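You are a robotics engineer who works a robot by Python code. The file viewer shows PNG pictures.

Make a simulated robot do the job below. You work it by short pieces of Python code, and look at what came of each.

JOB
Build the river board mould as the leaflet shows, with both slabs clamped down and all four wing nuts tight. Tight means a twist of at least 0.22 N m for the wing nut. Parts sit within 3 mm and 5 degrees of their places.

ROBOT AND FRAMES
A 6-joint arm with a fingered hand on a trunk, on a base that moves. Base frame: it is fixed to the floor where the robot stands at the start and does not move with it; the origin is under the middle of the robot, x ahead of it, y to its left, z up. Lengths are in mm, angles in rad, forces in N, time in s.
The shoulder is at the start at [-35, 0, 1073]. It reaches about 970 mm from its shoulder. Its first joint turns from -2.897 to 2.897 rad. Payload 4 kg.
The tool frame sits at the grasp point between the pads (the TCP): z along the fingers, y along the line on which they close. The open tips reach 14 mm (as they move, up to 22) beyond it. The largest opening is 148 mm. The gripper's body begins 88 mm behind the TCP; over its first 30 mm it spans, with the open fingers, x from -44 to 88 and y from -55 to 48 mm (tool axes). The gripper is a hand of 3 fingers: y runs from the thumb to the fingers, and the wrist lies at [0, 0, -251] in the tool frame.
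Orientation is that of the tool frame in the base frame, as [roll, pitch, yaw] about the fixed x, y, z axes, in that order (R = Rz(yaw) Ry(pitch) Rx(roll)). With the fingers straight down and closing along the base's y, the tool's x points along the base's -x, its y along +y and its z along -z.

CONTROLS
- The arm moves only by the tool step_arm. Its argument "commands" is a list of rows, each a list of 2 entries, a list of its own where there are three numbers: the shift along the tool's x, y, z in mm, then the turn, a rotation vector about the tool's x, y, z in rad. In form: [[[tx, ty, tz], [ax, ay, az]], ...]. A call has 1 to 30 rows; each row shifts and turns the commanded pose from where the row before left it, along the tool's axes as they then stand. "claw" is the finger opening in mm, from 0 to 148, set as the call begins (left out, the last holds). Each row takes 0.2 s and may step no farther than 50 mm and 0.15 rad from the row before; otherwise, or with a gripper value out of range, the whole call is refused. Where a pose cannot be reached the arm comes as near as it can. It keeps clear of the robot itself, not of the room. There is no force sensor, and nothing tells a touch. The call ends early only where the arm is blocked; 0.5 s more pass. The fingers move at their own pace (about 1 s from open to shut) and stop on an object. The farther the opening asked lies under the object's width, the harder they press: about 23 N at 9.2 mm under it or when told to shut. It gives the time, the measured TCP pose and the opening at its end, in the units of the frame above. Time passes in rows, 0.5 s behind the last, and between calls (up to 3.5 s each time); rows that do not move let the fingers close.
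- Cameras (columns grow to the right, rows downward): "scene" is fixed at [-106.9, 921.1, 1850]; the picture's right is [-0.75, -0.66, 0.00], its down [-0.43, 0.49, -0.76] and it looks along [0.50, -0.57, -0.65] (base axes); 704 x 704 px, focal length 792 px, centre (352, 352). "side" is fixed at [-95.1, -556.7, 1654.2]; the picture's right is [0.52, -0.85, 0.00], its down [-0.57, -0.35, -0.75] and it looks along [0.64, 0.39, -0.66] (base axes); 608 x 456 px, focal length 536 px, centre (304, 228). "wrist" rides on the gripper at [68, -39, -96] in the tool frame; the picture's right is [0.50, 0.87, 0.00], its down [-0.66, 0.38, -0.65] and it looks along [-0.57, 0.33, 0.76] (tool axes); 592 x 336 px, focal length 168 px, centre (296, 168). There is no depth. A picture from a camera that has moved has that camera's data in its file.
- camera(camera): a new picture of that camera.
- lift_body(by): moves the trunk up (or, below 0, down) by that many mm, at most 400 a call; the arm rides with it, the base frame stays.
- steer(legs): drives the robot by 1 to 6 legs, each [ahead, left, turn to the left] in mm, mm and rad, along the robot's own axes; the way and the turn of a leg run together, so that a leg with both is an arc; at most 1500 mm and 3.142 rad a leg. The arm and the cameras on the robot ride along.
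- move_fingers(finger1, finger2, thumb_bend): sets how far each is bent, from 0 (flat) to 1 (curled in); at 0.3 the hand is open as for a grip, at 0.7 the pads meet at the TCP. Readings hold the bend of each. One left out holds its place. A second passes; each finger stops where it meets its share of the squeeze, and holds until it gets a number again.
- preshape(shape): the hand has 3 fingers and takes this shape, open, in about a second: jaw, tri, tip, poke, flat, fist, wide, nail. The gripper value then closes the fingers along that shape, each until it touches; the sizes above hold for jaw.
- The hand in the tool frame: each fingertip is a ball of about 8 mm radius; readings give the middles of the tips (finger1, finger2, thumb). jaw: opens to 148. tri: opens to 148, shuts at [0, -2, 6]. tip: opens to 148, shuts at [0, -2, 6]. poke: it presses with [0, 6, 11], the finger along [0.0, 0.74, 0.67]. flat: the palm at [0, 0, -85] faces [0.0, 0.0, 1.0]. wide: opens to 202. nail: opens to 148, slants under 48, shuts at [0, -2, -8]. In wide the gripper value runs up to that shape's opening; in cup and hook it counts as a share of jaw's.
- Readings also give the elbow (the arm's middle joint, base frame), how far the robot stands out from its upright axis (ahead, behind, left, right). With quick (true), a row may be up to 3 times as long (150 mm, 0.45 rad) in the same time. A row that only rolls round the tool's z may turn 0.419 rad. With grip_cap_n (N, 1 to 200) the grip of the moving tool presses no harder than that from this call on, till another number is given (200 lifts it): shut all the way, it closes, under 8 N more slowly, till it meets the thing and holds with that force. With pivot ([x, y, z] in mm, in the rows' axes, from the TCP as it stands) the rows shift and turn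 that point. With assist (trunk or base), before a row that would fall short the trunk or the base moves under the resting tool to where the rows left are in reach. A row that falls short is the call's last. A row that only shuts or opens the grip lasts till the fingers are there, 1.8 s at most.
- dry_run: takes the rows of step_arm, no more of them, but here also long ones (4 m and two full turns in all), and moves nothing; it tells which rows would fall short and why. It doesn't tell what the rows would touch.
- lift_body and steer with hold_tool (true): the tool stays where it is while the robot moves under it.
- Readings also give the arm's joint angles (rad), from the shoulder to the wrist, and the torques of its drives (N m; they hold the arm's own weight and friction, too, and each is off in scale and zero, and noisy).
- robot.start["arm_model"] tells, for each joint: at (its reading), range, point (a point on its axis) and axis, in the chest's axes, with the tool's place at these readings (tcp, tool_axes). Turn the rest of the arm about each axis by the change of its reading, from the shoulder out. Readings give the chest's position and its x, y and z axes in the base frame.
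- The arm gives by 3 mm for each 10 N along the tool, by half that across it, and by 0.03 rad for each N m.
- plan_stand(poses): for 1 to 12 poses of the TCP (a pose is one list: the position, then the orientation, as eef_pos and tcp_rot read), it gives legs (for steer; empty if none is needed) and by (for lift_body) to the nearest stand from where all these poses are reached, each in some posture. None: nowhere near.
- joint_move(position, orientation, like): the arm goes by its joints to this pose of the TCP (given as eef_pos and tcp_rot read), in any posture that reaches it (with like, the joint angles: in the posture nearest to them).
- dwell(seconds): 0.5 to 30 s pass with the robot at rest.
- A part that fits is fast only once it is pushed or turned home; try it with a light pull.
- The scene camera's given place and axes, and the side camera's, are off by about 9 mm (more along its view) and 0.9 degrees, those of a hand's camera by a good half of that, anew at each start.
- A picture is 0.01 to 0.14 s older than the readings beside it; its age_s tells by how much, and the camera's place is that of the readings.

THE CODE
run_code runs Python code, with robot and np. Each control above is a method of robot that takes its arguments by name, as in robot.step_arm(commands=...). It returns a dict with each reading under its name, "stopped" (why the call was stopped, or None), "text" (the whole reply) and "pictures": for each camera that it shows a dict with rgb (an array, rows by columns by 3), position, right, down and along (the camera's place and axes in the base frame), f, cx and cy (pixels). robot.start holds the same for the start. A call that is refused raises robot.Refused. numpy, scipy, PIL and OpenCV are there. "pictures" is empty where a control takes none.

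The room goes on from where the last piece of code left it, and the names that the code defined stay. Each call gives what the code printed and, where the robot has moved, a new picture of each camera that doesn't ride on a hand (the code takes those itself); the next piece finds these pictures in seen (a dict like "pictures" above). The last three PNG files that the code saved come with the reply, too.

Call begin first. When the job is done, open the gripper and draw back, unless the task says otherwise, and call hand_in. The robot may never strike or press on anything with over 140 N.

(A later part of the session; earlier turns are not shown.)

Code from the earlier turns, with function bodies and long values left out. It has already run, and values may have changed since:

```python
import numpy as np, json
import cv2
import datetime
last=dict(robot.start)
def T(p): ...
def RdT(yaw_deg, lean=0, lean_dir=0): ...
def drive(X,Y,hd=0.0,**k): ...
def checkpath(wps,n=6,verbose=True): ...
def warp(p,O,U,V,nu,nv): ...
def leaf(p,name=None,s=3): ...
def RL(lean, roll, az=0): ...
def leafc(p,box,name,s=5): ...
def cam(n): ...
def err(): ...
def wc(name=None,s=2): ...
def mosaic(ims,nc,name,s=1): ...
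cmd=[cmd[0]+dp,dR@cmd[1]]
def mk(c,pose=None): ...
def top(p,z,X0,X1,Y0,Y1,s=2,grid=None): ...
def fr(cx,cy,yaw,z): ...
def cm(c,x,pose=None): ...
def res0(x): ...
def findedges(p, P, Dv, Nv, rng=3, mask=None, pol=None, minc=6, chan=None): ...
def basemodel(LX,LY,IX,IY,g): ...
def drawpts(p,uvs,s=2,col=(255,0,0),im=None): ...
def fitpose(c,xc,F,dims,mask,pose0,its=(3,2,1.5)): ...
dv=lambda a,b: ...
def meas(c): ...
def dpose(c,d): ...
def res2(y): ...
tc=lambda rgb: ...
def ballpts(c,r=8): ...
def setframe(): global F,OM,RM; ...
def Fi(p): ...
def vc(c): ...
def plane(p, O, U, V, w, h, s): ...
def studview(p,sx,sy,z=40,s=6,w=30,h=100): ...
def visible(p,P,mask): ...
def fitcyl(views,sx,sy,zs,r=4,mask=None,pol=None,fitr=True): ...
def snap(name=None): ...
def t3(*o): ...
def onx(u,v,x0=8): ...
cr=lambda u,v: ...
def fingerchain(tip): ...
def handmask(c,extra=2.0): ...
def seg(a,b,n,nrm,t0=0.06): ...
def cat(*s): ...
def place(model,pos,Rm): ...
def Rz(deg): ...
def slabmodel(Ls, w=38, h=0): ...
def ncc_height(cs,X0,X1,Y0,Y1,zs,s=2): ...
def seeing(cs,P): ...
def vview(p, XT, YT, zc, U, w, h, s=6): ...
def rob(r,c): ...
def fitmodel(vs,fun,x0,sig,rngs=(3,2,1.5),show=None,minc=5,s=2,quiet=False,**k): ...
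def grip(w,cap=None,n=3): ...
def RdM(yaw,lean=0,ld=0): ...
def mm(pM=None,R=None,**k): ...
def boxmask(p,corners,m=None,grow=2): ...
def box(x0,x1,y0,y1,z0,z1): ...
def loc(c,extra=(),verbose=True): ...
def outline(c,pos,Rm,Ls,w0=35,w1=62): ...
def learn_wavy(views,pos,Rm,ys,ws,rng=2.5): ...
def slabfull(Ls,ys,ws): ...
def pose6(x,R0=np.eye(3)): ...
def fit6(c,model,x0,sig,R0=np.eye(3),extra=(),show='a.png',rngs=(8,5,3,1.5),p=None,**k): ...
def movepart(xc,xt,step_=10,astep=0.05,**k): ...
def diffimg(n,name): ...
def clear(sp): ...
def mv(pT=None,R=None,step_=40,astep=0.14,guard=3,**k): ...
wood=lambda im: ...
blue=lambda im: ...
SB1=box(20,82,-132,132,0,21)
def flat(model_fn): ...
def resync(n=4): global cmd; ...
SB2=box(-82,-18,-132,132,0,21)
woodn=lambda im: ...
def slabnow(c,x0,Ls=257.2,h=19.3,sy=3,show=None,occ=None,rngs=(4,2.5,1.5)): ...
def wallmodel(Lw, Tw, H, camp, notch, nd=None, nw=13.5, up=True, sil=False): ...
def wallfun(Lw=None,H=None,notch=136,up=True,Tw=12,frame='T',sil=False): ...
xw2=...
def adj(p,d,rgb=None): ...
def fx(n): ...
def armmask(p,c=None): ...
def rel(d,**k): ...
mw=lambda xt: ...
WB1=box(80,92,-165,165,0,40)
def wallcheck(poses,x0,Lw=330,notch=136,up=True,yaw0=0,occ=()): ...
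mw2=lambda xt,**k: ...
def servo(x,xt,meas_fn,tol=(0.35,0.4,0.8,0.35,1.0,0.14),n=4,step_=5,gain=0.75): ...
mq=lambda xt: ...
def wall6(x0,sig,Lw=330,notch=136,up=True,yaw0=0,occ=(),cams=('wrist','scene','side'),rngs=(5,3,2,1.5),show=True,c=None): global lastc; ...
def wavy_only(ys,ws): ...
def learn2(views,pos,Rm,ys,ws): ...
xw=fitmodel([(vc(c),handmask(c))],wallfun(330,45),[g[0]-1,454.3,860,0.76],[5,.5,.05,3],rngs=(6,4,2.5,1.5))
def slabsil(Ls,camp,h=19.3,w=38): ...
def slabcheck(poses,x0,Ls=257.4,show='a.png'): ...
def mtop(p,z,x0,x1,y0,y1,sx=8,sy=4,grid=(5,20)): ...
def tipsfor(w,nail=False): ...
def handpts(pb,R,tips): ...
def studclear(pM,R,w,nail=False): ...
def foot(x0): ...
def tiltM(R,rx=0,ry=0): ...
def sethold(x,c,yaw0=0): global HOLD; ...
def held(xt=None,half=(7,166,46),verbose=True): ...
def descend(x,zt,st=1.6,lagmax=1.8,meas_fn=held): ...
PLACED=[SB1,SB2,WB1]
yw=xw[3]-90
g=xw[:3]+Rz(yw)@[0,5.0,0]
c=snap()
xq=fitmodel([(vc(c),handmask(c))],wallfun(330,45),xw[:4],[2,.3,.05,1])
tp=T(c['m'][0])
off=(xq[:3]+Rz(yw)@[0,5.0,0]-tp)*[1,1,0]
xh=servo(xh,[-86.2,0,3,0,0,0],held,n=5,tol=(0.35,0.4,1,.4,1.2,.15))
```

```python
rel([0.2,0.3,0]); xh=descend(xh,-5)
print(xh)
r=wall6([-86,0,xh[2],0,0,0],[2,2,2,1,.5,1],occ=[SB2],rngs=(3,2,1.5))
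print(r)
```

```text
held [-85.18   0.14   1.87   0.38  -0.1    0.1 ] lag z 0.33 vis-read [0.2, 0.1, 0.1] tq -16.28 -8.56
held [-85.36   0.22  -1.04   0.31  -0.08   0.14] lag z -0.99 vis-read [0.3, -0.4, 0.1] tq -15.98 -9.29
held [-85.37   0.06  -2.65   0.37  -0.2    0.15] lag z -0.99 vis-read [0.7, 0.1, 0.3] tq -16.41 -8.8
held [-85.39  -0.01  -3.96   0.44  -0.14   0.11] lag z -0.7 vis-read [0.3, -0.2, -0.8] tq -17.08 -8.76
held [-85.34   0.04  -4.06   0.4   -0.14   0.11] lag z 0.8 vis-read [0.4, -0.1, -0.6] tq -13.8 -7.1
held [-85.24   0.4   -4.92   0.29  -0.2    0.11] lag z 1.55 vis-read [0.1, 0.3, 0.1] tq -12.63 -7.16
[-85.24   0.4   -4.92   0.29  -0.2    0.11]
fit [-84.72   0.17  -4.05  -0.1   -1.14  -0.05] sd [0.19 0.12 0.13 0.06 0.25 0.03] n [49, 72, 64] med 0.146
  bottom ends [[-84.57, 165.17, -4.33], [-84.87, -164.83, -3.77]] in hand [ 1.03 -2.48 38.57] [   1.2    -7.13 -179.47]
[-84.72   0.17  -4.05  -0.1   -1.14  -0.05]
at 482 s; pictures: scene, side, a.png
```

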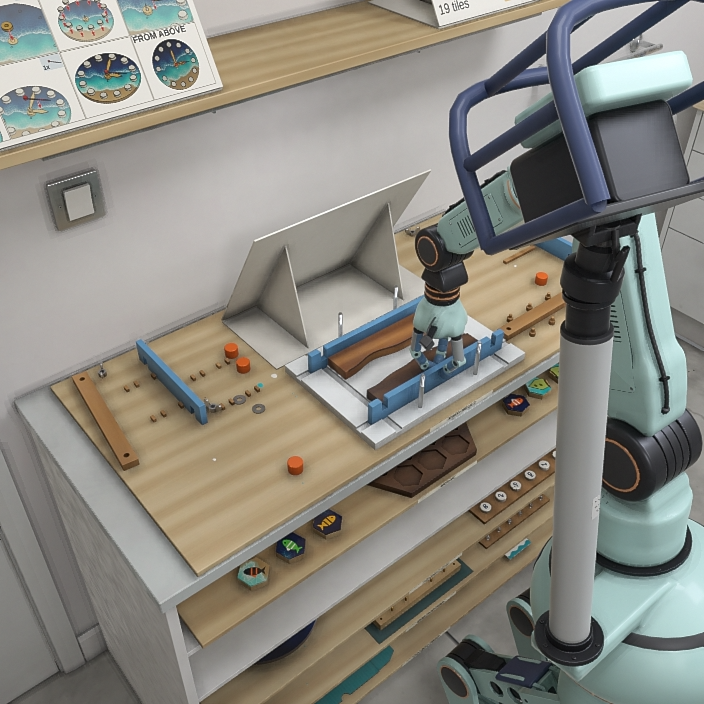

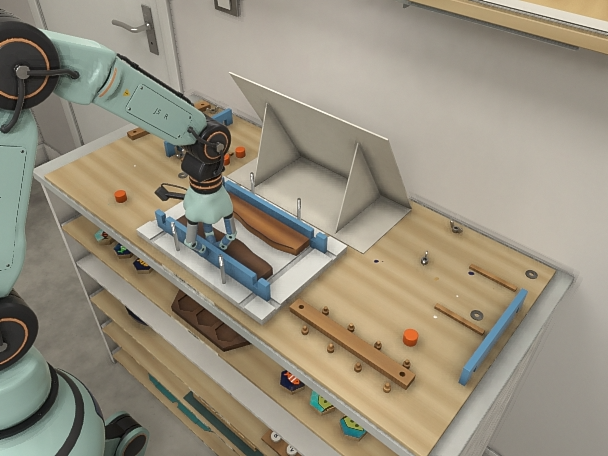

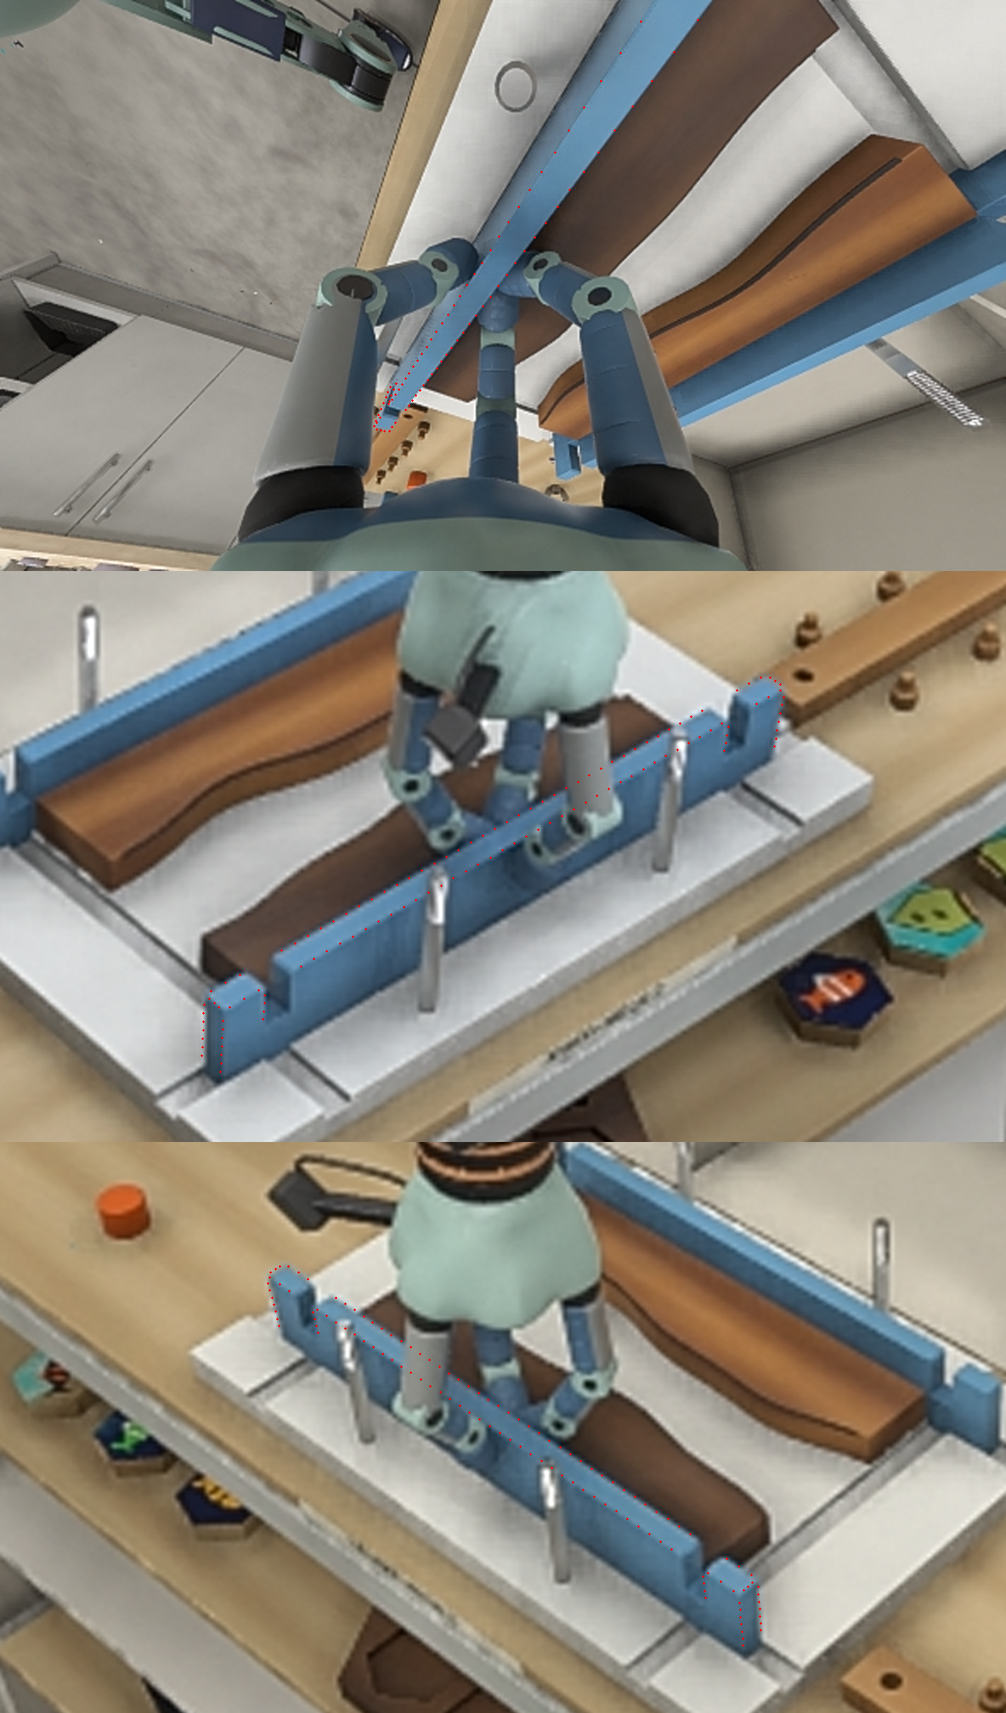

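```python
rel([0,0,1.5]); grip(24); grip(46); rel([0,0,45])
r=wall6([-86,0,-5,0,0,0],[2,2,2,1,1,1],occ=[SB2],rngs=(3,2,1.5))
print(r)
import inspect
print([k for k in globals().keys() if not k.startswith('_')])
```

```text
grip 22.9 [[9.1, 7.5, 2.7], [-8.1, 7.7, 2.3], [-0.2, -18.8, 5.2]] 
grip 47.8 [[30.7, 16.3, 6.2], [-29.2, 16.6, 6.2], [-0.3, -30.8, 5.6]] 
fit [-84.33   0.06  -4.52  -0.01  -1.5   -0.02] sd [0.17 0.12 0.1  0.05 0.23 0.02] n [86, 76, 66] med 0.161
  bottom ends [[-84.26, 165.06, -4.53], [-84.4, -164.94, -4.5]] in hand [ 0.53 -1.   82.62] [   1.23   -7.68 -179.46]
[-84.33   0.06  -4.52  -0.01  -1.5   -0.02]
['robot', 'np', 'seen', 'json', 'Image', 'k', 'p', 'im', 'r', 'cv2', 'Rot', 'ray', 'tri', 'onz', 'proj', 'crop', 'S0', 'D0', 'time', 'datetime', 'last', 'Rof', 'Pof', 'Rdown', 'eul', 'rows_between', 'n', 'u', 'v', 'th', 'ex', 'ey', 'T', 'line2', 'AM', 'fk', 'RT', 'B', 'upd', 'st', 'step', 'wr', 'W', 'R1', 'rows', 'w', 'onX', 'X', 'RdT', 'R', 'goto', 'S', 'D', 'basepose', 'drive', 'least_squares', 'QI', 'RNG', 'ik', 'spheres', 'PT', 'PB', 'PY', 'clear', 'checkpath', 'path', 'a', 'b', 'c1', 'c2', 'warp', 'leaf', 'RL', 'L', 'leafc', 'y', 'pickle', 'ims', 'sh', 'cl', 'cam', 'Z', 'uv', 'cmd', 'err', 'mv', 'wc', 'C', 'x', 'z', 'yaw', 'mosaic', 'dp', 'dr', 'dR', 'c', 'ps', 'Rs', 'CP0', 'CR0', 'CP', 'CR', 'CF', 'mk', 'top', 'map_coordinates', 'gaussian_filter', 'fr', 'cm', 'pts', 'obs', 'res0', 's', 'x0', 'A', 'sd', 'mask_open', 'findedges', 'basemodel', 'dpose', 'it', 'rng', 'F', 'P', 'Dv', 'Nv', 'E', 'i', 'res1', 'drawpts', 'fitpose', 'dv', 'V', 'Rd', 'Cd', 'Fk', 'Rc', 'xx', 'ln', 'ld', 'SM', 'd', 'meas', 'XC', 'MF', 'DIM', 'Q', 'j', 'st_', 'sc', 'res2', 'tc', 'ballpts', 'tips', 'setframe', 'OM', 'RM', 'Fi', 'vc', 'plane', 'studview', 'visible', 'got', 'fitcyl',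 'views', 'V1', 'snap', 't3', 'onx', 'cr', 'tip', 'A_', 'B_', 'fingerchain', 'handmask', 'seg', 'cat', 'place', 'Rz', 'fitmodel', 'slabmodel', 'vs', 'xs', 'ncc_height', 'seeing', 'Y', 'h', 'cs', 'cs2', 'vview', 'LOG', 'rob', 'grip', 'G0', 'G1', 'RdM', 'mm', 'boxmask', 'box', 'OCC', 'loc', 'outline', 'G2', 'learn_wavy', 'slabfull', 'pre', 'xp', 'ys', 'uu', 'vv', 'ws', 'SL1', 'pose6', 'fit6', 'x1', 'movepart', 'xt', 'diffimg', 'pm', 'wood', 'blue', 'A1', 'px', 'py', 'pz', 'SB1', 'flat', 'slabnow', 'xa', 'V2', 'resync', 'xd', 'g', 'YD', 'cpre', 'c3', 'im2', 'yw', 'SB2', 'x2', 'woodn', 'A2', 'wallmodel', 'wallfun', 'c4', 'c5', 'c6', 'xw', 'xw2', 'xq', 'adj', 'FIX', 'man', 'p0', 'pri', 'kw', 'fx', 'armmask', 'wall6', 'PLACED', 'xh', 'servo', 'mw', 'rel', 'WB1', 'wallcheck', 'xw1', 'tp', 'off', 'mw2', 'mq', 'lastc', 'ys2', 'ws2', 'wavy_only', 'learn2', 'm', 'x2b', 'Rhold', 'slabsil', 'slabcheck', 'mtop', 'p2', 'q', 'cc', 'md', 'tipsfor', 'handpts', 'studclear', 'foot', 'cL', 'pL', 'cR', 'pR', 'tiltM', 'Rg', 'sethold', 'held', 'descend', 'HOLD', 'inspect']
at 486 s; pictures: scene, side, a.png
```

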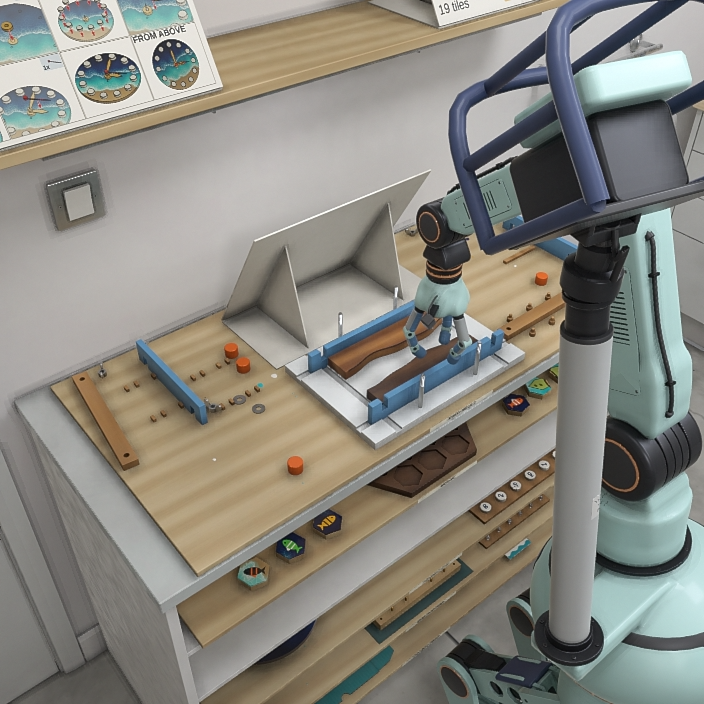

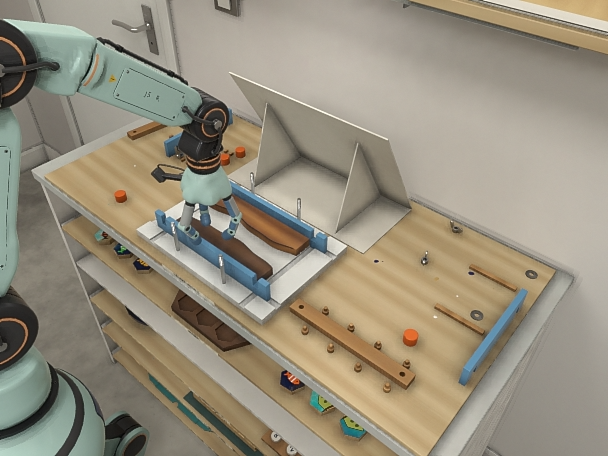

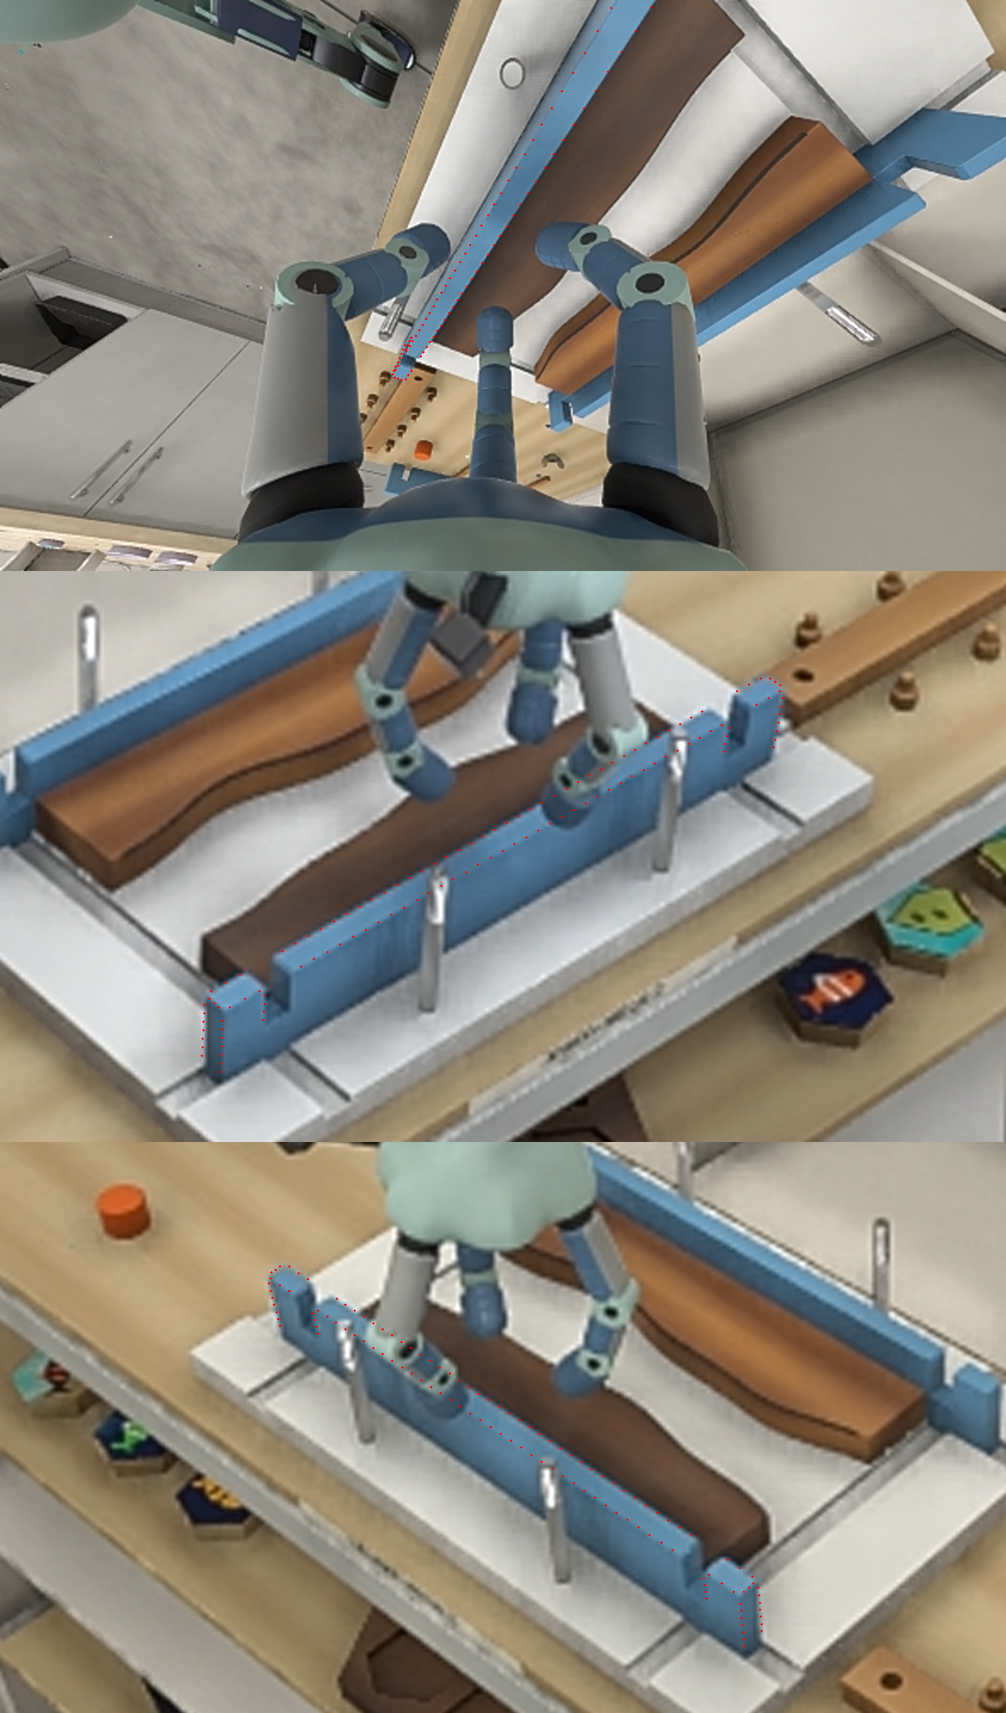

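```python
WB2=box(-92,-80,-165,165,0,40); PLACED.append(WB2)
print(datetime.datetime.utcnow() if hasattr(datetime,'datetime') else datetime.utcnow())
print({k:v for k,v in last.items() if k not in('pictures','text')})
```

```text
ray (p, u, v)
tri (*obs)
onz (p, u, v, z)
proj (p, X)
crop (p, box, s, name)
Rof (r)
Pof (r)
Rdown (yaw)
eul (R)
rows_between (p0, R0, p1, R1, step=40, astep=0.14)
T (p)
line2 (o1, o2)
fk (q, r=None, pts=False)
B (p)
upd (r)
st (r=None)
step (rows, **k)
wr (name=None, s=2)
onX (p, u, v, X)
RdT (yaw_deg, lean=0, lean_dir=0)
goto (pT, R, step_=40, astep=0.14, dry=False, **k)
basepose ()
drive (X, Y, hd=0.0, **k)
ik (pT, R, q0=None, r=None)
spheres (q, r=None)
clear (sp)
checkpath (wps, n=6, verbose=True)
warp (p, O, U, V, nu, nv)
leaf (p, name=None, s=3)
RL (lean, roll, az=0)
leafc (p, box, name, s=5)
cam (n)
err ()
mv (pT=None, R=None, step_=40, astep=0.14, guard=3, **k)
wc (name=None, s=2)
mosaic (ims, nc, name, s=1)
mk (c, pose=None)
top (p, z, X0, X1, Y0, Y1, s=2, grid=None)
fr (cx, cy, yaw, z)
cm (c, x, pose=None)
res0 (x)
findedges (p, P, Dv, Nv, rng=3, mask=None, pol=None, minc=6, chan=None)
basemodel (LX, LY, IX, IY, g)
dpose (c, d)
F (P)
res1 (x)
drawpts (p, uvs, s=2, col=(255, 0, 0), im=None)
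fitpose (c, xc, F, dims, mask, pose0, its=(3, 2, 1.5))
dv (a, b)
meas (c)
res2 (y)
tc (rgb)
ballpts (c, r=8)
setframe ()
Fi (p)
vc (c)
plane (p, O, U, V, w, h, s)
studview (p, sx, sy, z=40, s=6, w=30, h=100)
visible (p, P, mask)
fitcyl (views, sx, sy, zs, r=4, mask=None, pol=None, fitr=True)
snap (name=None)
t3 (*o)
onx (u, v, x0=8)
cr (u, v)
fingerchain (tip)
handmask (c, extra=2.0)
seg (a, b, n, nrm, t0=0.06)
cat (*s)
place (model, pos, Rm)
Rz (deg)
fitmodel (vs, fun, x0, sig, rngs=(3, 2, 1.5), show=None, minc=5, s=2, quiet=False, **k)
slabmodel (Ls, w=38, h=0)
ncc_height (cs, X0, X1, Y0, Y1, zs, s=2)
seeing (cs, P)
vview (p, XT, YT, zc, U, w, h, s=6)
rob (r, c)
grip (w, cap=None, n=3)
RdM (yaw, lean=0, ld=0)
mm (pM=None, R=None, **k)
boxmask (p, corners, m=None, grow=2)
box (x0, x1, y0, y1, z0, z1)
loc (c, extra=(), verbose=True)
outline (c, pos, Rm, Ls, w0=35, w1=62)
learn_wavy (views, pos, Rm, ys, ws, rng=2.5)
slabfull (Ls, ys, ws)
pose6 (x, R0=array([[1., 0., 0.],
       [0., 1., 0.],
       [0., 0., 1.]]))
fit6 (c, model, x0, sig, R0=array([[1., 0., 0.],
       [0., 1., 0.],
       [0., 0., 1.]]), extra=(), show='a.png', rngs=(8, 5, 3, 1.5), p=None, **k)
movepart (xc, xt, step_=10, astep=0.05, **k)
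diffimg (n, name)
_mv (pT=None, R=None, step_=40, astep=0.14, quiet=False, hold=0, **k)
wood (im)
blue (im)
flat (model_fn)
slabnow (c, x0, Ls=257.2, h=19.3, sy=3, show=None, occ=None, rngs=(4, 2.5, 1.5))
resync (n=4)
woodn (im)
wallmodel (Lw, Tw, H, camp, notch, nd=None, nw=13.5, up=True, sil=False)
wallfun (Lw=None, H=None, notch=136, up=True, Tw=12, frame='T', sil=False)
adj (p, d, rgb=None)
pri (d)
fx (n)
armmask (p, c=None)
servo (x, xt, meas_fn, tol=(0.35, 0.4, 0.8, 0.35, 1.0, 0.14), n=4, step_=5, gain=0.75)
mw (xt)
rel (d, **k)
wallcheck (poses, x0, Lw=330, notch=136, up=True, yaw0=0, occ=())
mw2 (xt, **k)
mq (xt)
wavy_only (ys, ws)
learn2 (views, pos, Rm, ys, ws)
slabsil (Ls, camp, h=19.3, w=38)
slabcheck (poses, x0, Ls=257.4, show='a.png')
mtop (p, z, x0, x1, y0, y1, sx=8, sy=4, grid=(5, 20))
tipsfor (w, nail=False)
handpts (pb, R, tips)
studclear (pM, R, w, nail=False)
foot (x0)
tiltM (R, rx=0, ry=0)
sethold (x, c, yaw0=0)
held (xt=None, half=(7, 166, 46), verbose=True)
descend (x, zt, st=1.6, lagmax=1.8, meas_fn=<function held at 0x7efddfed0360>)
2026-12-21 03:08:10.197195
{'stopped': None, 'time_s': 486.1, 'eef_pos': [478.6, 2.9, 956.6], 'tcp_rot': [-3.081, -0.013, 1.417], 'width': 45.3, 'shape': 'jaw', 'bend': [0.57, 0.57, 0.58], 'fingertips': [[26.4, 15.7, 5.7], [-27.5, 16.4, 7.3], [-0.3, -30.8, 5.6]], 'joint angles': [0.044, 0.08, 0.0, 2.012, 0.021, 0.929, -0.072], 'joint torques': [0.39, -14.78, 0.02, -9.32, -0.05, 0.14, -0.09], 'elbow': [210.2, 59.0, 1401.6], "joints allow a turn about the tool's z of": [2.967, -2.793], 'trunk travel left (down, up)': [-199.0, 118.0], 'robot x, y, heading': [116.2, 79.0, -0.168], 'stands out': [432.0, 309.0, 352.0, 260.0], 'chest position': [50.6, 88.1, 1052.3], 'chest axes': [[0.97, -0.164, -0.1793], [0.1667, 0.986, 0.0001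], [0.1768, -0.0299, 0.9838]]}
at 486 s; pictures: none, as the robot has not moved
```

```python
ims=[];CS=[]
for py,yaw in ((60,-120),(-60,60)):
    mm([0,0,110],RdM(-30),quiet=True,claw=148)
    mm([-20,py,100],RdM(yaw if py>0 else 55),quiet=True);c=snap();p=loc(c,PLACED);CS.append((c,p))
    ims.append(cv2.resize(c['rgb'],None,fx=2,fy=2,interpolation=cv2.INTER_CUBIC))
mosaic(ims,1,'a.png')
```

```text
loc d [ 0.58 -0.39 -0.35  0.95 -2.2   0.19] tcp [-22.35  59.79  98.91] tilt [-1.47 -4.    3.15]
loc d [-0.06 -0.47 -0.49 -0.17  0.3   0.46] tcp [-22.54 -61.76  99.37] tilt [4.97 0.87 8.12]
at 496 s; pictures: scene, side, a.png
```

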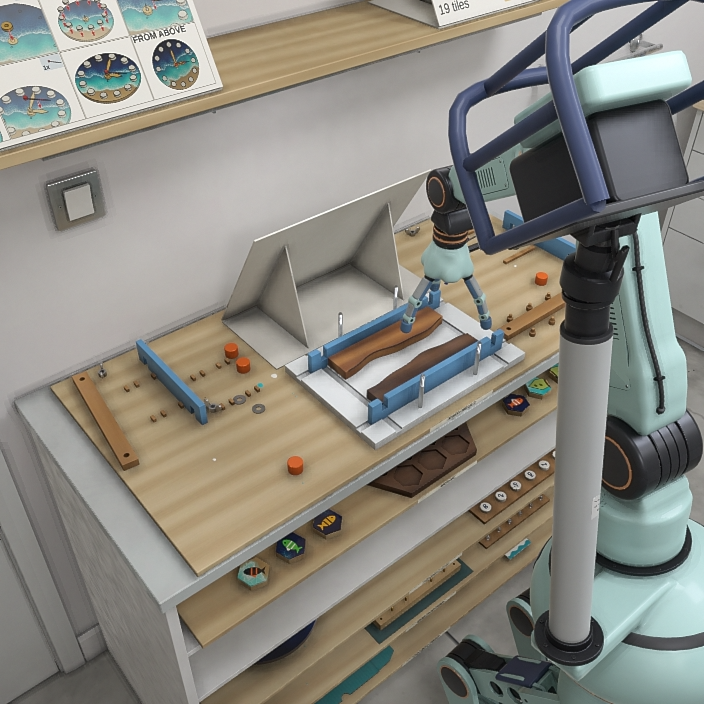

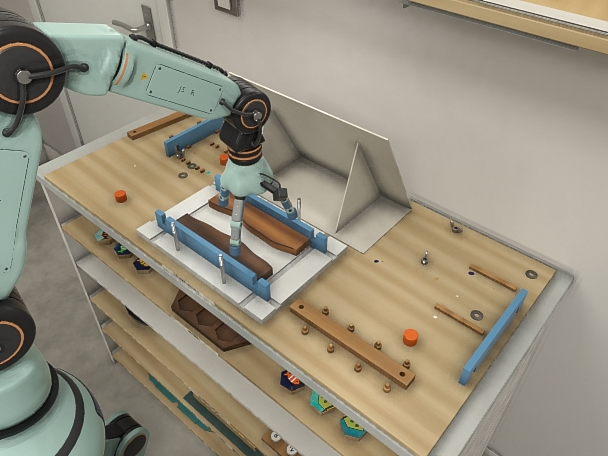

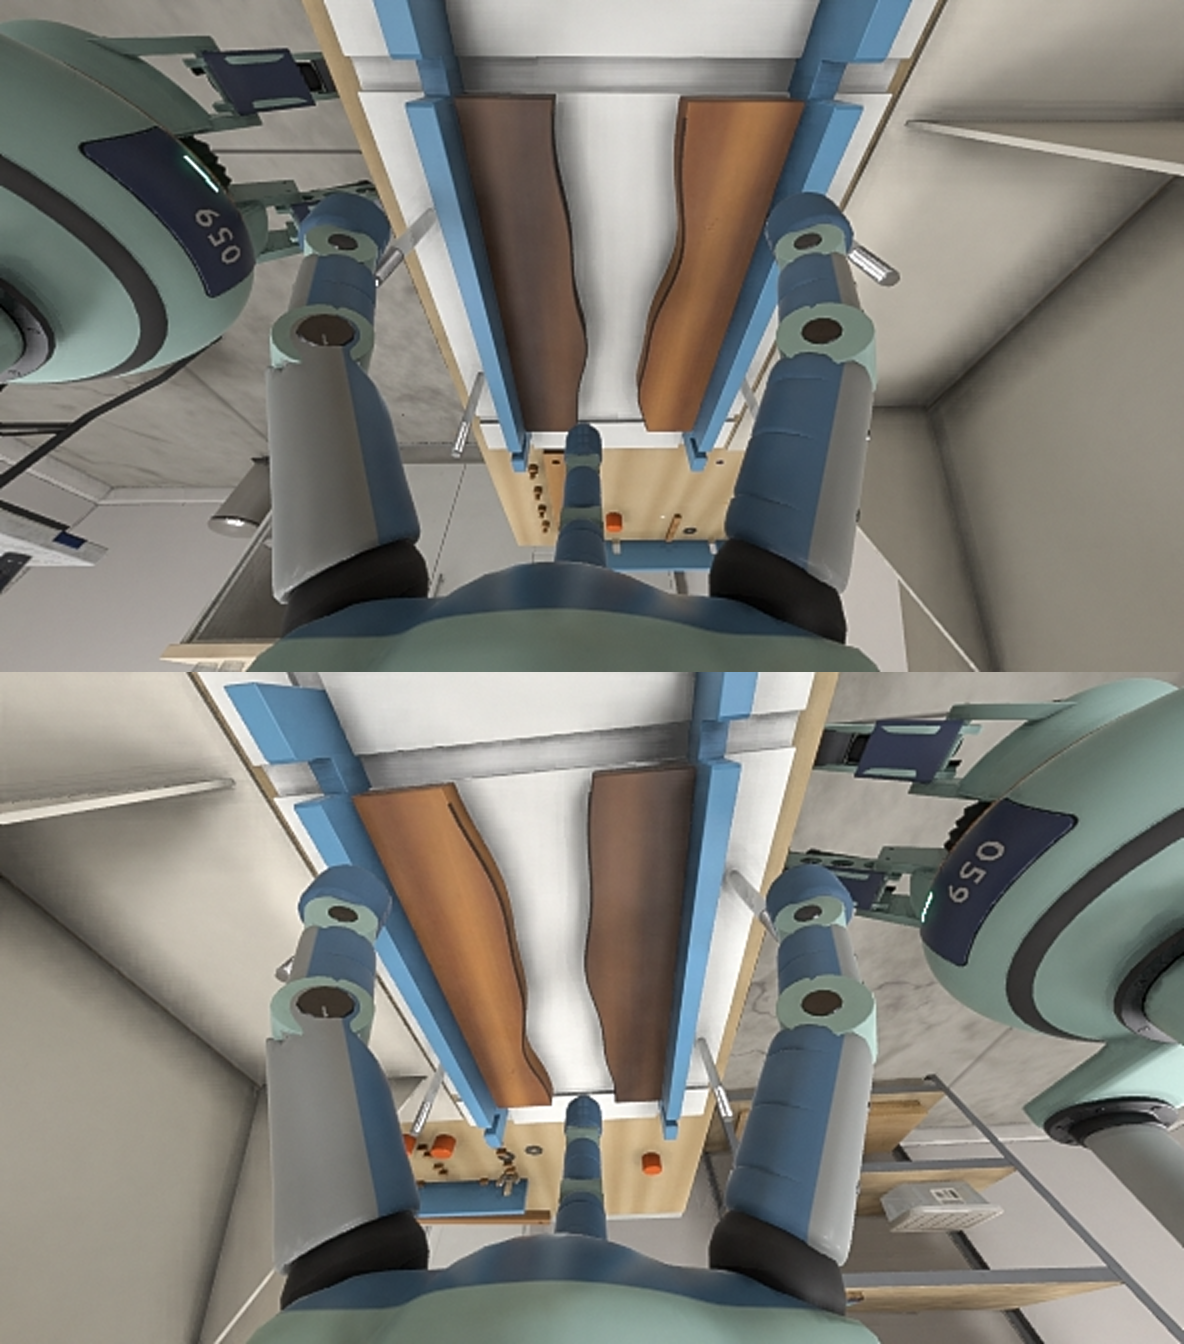

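```python
ims=[]
for (c,p),s in zip(CS,(1,-1)):
    row=[]
    for xs_ in (-86,86):
        y0,y1=(116,156) if s>0 else (-156,-116)
        row.append(mtop(p,40,xs_-20,xs_+20,y0,y1,sx=12,sy=12,grid=(5,5)))
    ims+=row
mosaic(ims,2,'a.png')
for xs_ in (-86,86):
    vs=[(p,handmask(c)) for c,p in CS];pos,Rm=pose6(np.r_[xs_,0,-5,0,0,0]);mods={}
    for p,m in vs:
        P,D_,N=wallmodel(330,11.7,45,(p['position']-pos)@Rm,136,up=True,nw=14,nd=23);keep=Fi(P@Rm.T+pos)[:,2]>21;mods[id(p)]=(P[keep],D_[keep],N[keep])
    x=fitmodel(vs,lambda x,p:place(mods[id(p)],*pose6(x)),np.r_[xs_,0,-5,0,0,0],[2,2,2,1,.3,1],(3,2,1.5),chan=blue)
```

```text
fit [-85.82  -1.2   -5.29   0.25   0.46  -0.08] sd [0.22 1.02 0.15 0.21 0.26 0.08] n [89, 87] med 0.072
fit [85.87 -0.63 -5.32 -0.03 -0.46 -0.02] sd [0.21 0.05 0.16 0.06 0.23 0.04] n [64, 83] med 0.1
at 496 s; pictures: a.png
```

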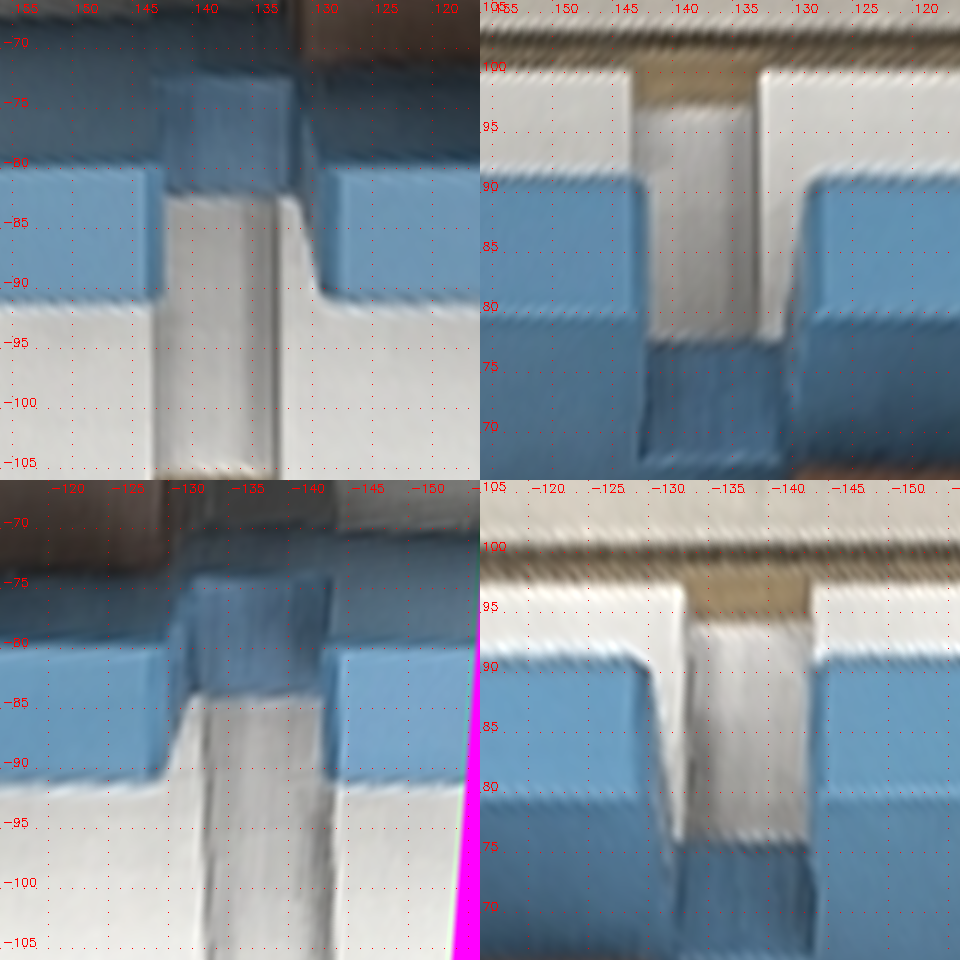

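```python
mm([-60,-40,170],RdM(0),quiet=True,claw=60)
drive(103,-185); resync()
print(xw2, last['chest position'], T(last['chest position']))
```

```text
base [107.132, -190.417, 0.01] None
t 501.0 T [ 489.  -242.1 1048.9] z-axis [0.003, -0.002, -1.0] yaw 1.0 w 59.7 q [0.145, -0.021, 0.0, 1.854, 0.028, 1.129, -1.737] stopped None
resync [ 0.18 -0.36 -1.06  1.9   0.73  0.31] [0.38 0.44 0.83 2.48 2.38 2.07]
[ 671.56 -442.8   860.04  -89.26  230.1    44.74   11.51] [4.1, -195.6, 1053.9] [  37.67 -191.98 1053.9 ]
at 505 s; pictures: scene, side
```

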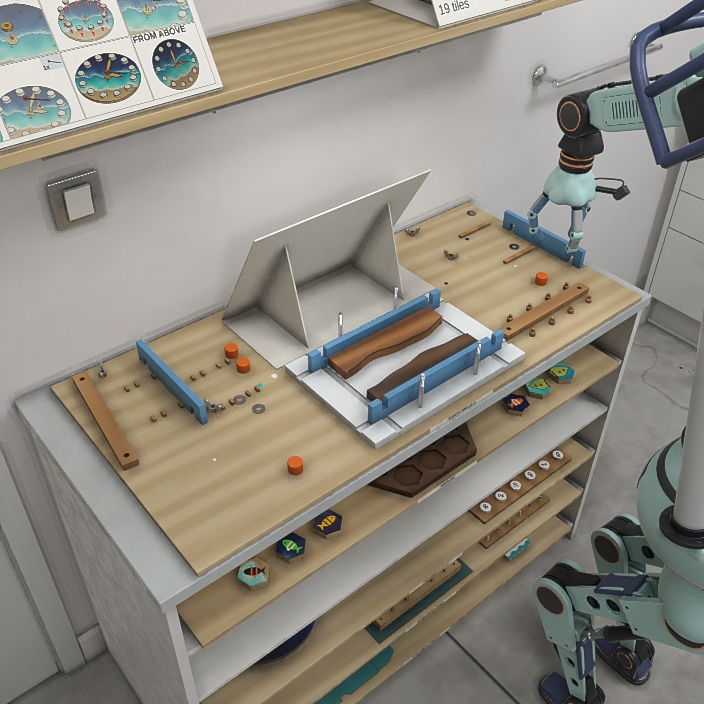

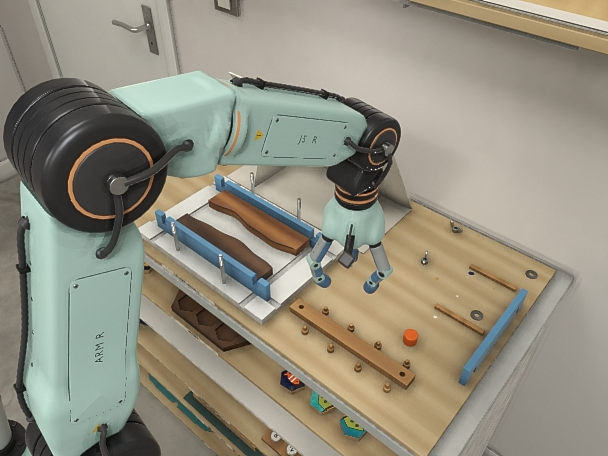

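```python
vs=[];CC=[]
for pos,yaw in (([660,-410,975],-60),([671,-438,950],0.7)):
    mv(pos,RdT(yaw),claw=46,quiet=True);c=snap();CC.append(c);vs.append((vc(c),handmask(c)))
x=fitmodel(vs,wallfun(230,45,86,up=False,Tw=11.7),[671.6,-442.8,860,-89.26],[8,8,2,3],(8,5,3,1.5),show='a.png',chan=blue,minc=4)
for v in vs: fitmodel([v],wallfun(230,45,86,up=False,Tw=11.7),x,[8,8,.5,3],(3,1.5),chan=blue,minc=4)
xs1=x
```

```text
fit [ 671.51 -442.49  860.36  -89.23] sd [0.05 0.02 0.05 0.02] n [147, 135] med 0.132
fit [ 671.53 -442.87  859.44  -89.13] sd [0.05 0.07 0.17 0.02] n [148] med 0.1
fit [ 671.1  -442.47  860.31  -89.27] sd [0.07 0.04 0.16 0.02] n [135] med 0.093
at 510 s; pictures: scene, side, a.png
```

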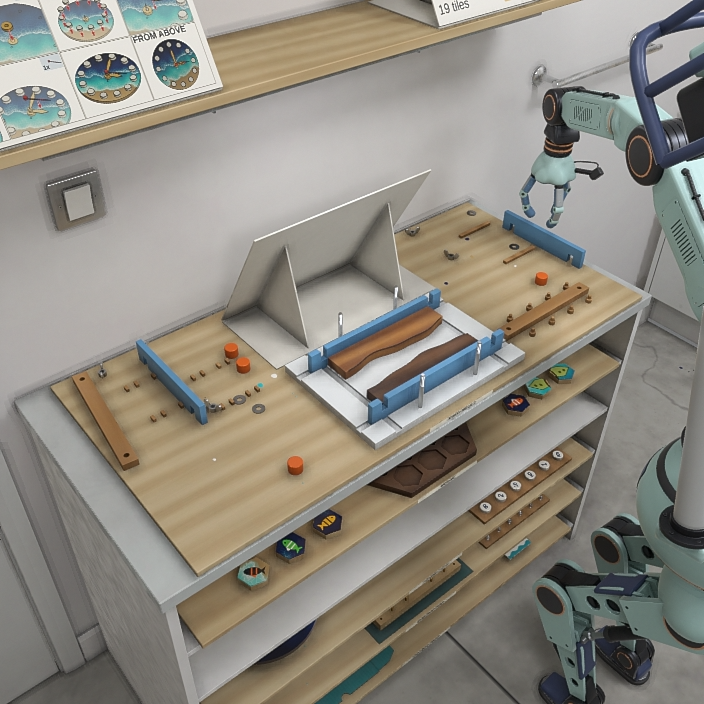

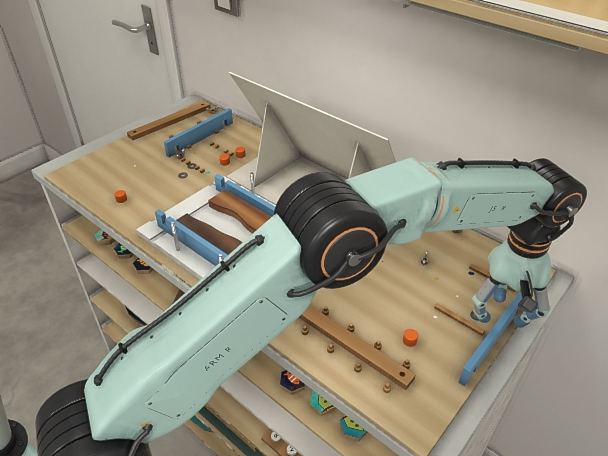

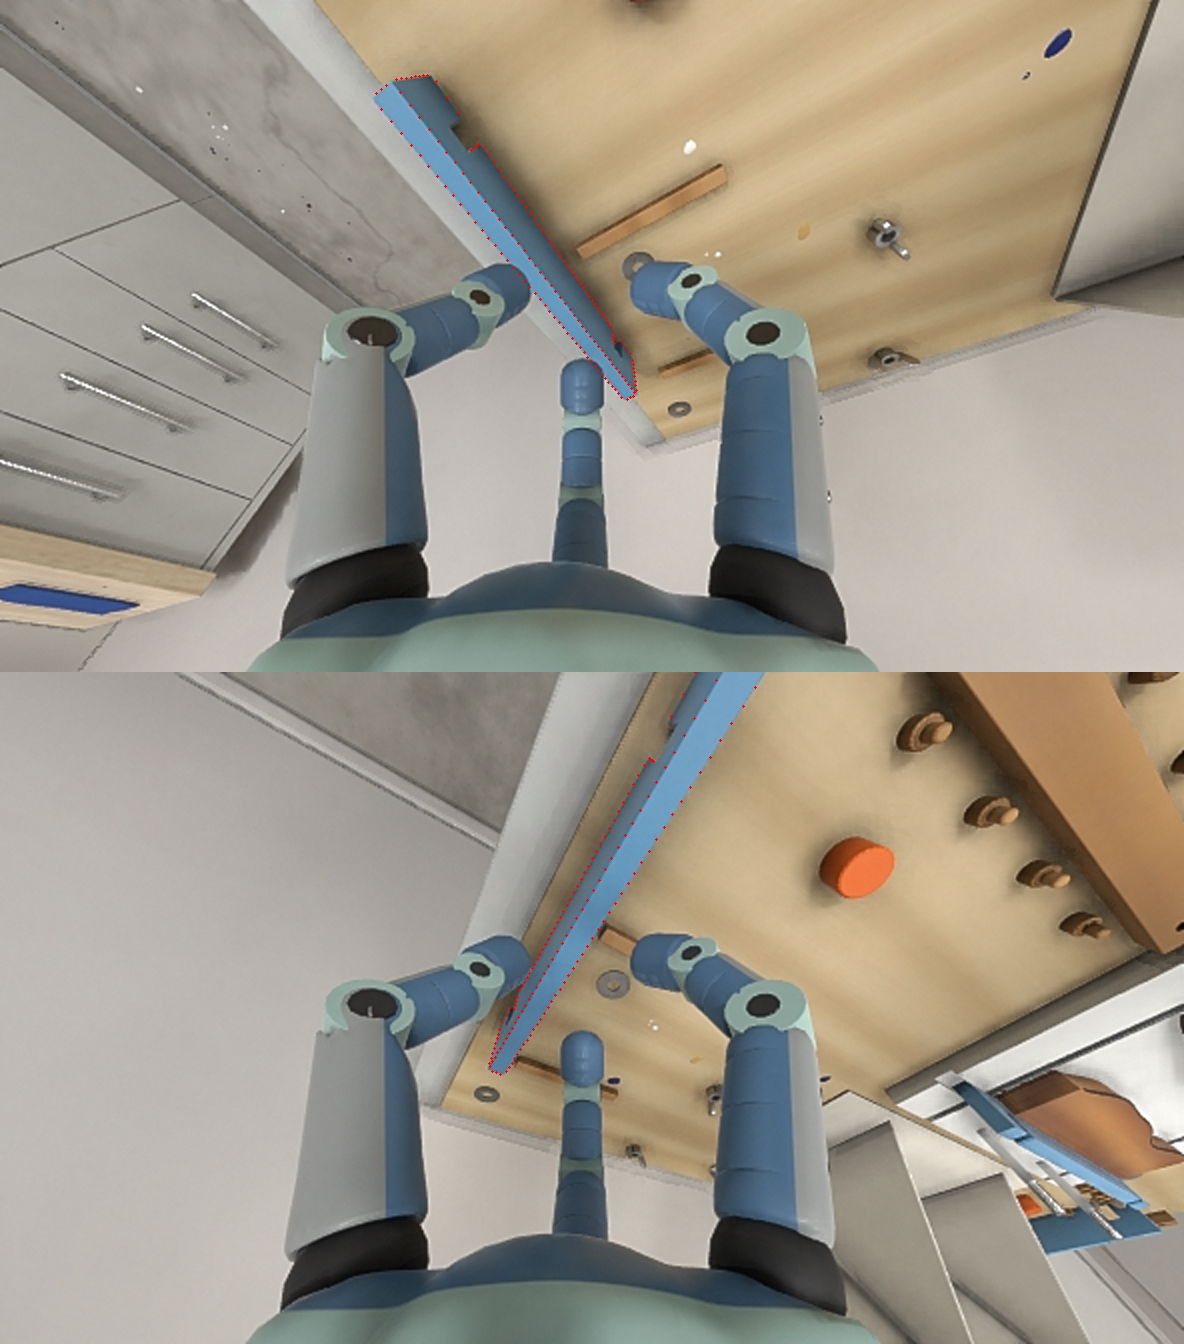

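```python
mv([671.3,-437.5,925],RdT(0.75),quiet=True);mv([671.3,-437.5,903],step_=10)
c=snap();print(T(c['m'][0]))
grip(26,cap=20);grip(11,n=5)
mv([671.3,-437.5,915],step_=5);c=snap('a.png');print(last['fingertips'])
```

```text
mv [ 671.3 -437.5  903. ] err [1.12 0.6  2.1 ] [-2.6   0.97 -1.9 ] w 45.2 q [0.41, 0.74, 0.0, 1.04, 0.07, 1.19, -2.01] 
[ 672.55 -437.51  904.55]
grip 27.3 [[17.8, 9.7, 6.2], [-18.0, 10.9, 4.6], [-0.2, -21.0, 5.8]] 
grip 15.8 [[5.8, 6.3, 1.8], [-6.4, 6.5, 1.9], [-0.7, -15.0, 5.8]] 
mv [ 671.3 -437.5  915. ] err [1.07 0.89 2.5 ] [-3.6   0.96 -1.9 ] w 15.2 q [0.41, 0.73, 0.0, 1.03, 0.07, 1.22, -2.0] 
[[6.8, 6.3, 3.2], [-7.2, 6.2, 3.6], [0.5, -16.7, 6.0]]
at 515 s; pictures: scene, side, a.png
```

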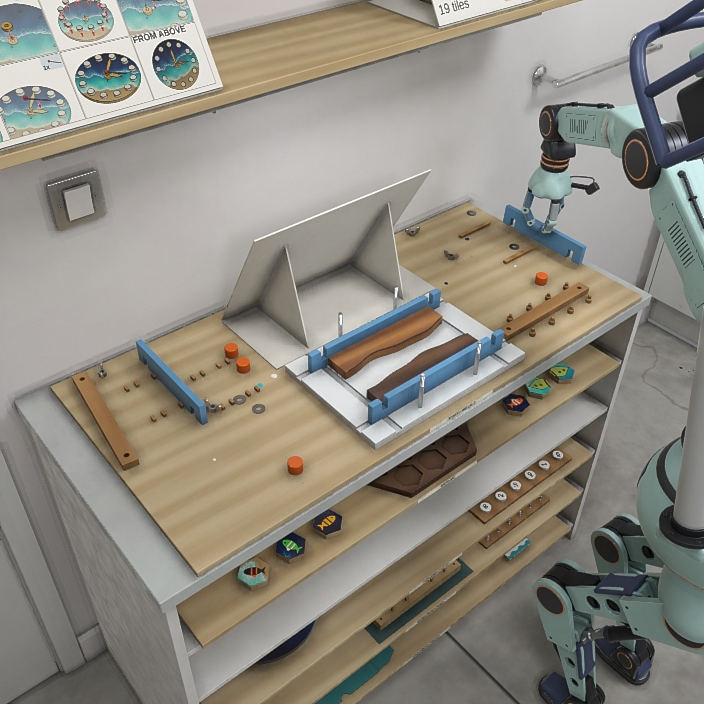

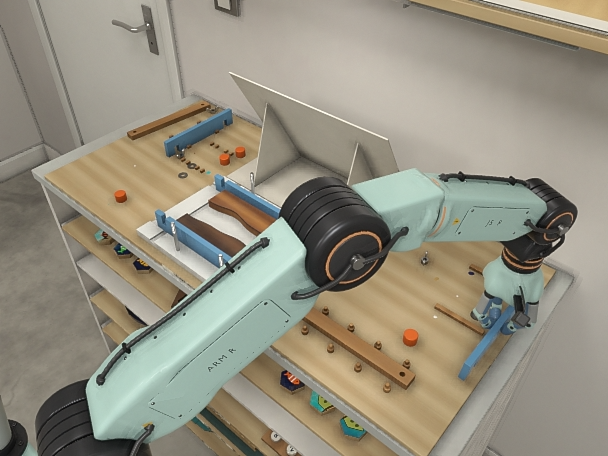

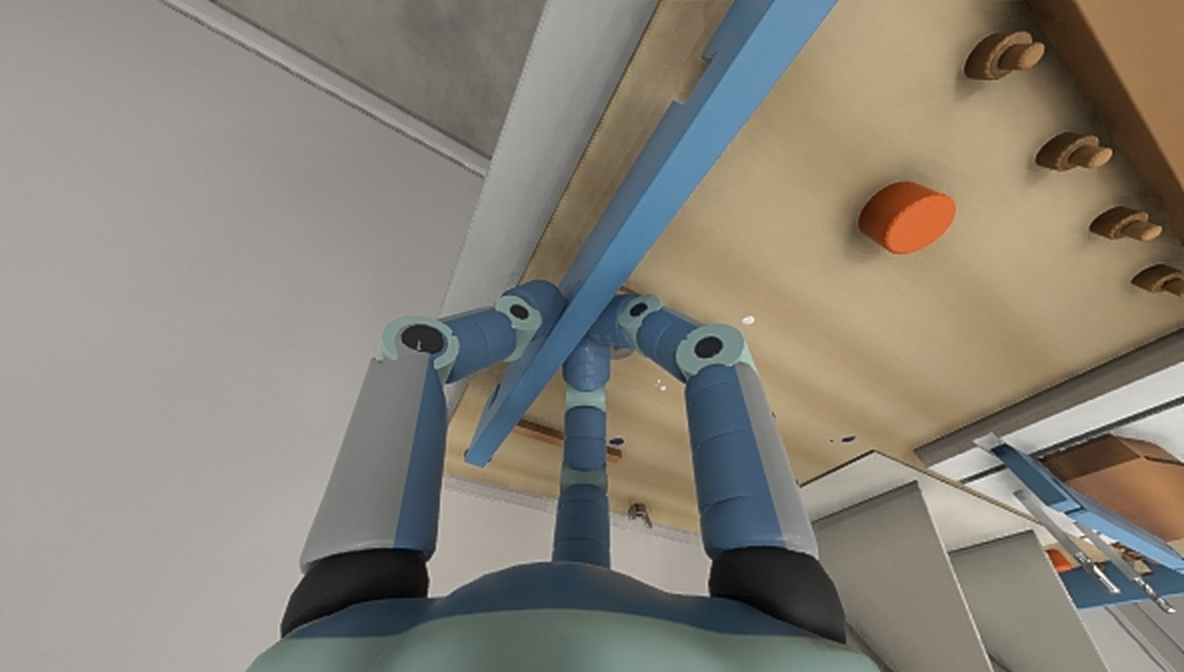

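```python
mv([660,-430,1010],step_=25,quiet=True)
mm([0,-131,125],tiltM(RdM(0),rx=-3),step_=30,quiet=True)
mm([0,-131,100],step_=15)
kws=dict(Lw=230,notch=86,up=False,yaw0=90)
x=wall6([0,-136,57,0,0,0],[4,4,4,4,3,3],occ=[SB1,SB2],rngs=(8,5,3,1.5),**kws)
```

```text
mv [551.3 -44.8 977.5] err [2.59 0.02 0.91] [ 4.72  4.06 -3.04] w 16.2 q [-0.33, 0.27, 0.0, 1.66, -0.12, 1.06, -1.19] 
fit [   1.06 -137.51   58.4     0.09   -0.32   -1.02] sd [0.09 0.04 0.06 0.05 0.04 0.02] n [101, 111, 113] med 0.131
  bottom ends [[-113.92, -135.47, 57.77], [116.04, -139.56, 59.04]] in hand [ 0.68 -3.63 42.67] [   0.77   -4.6  -179.14]
at 521 s; pictures: scene, side, a.png
```

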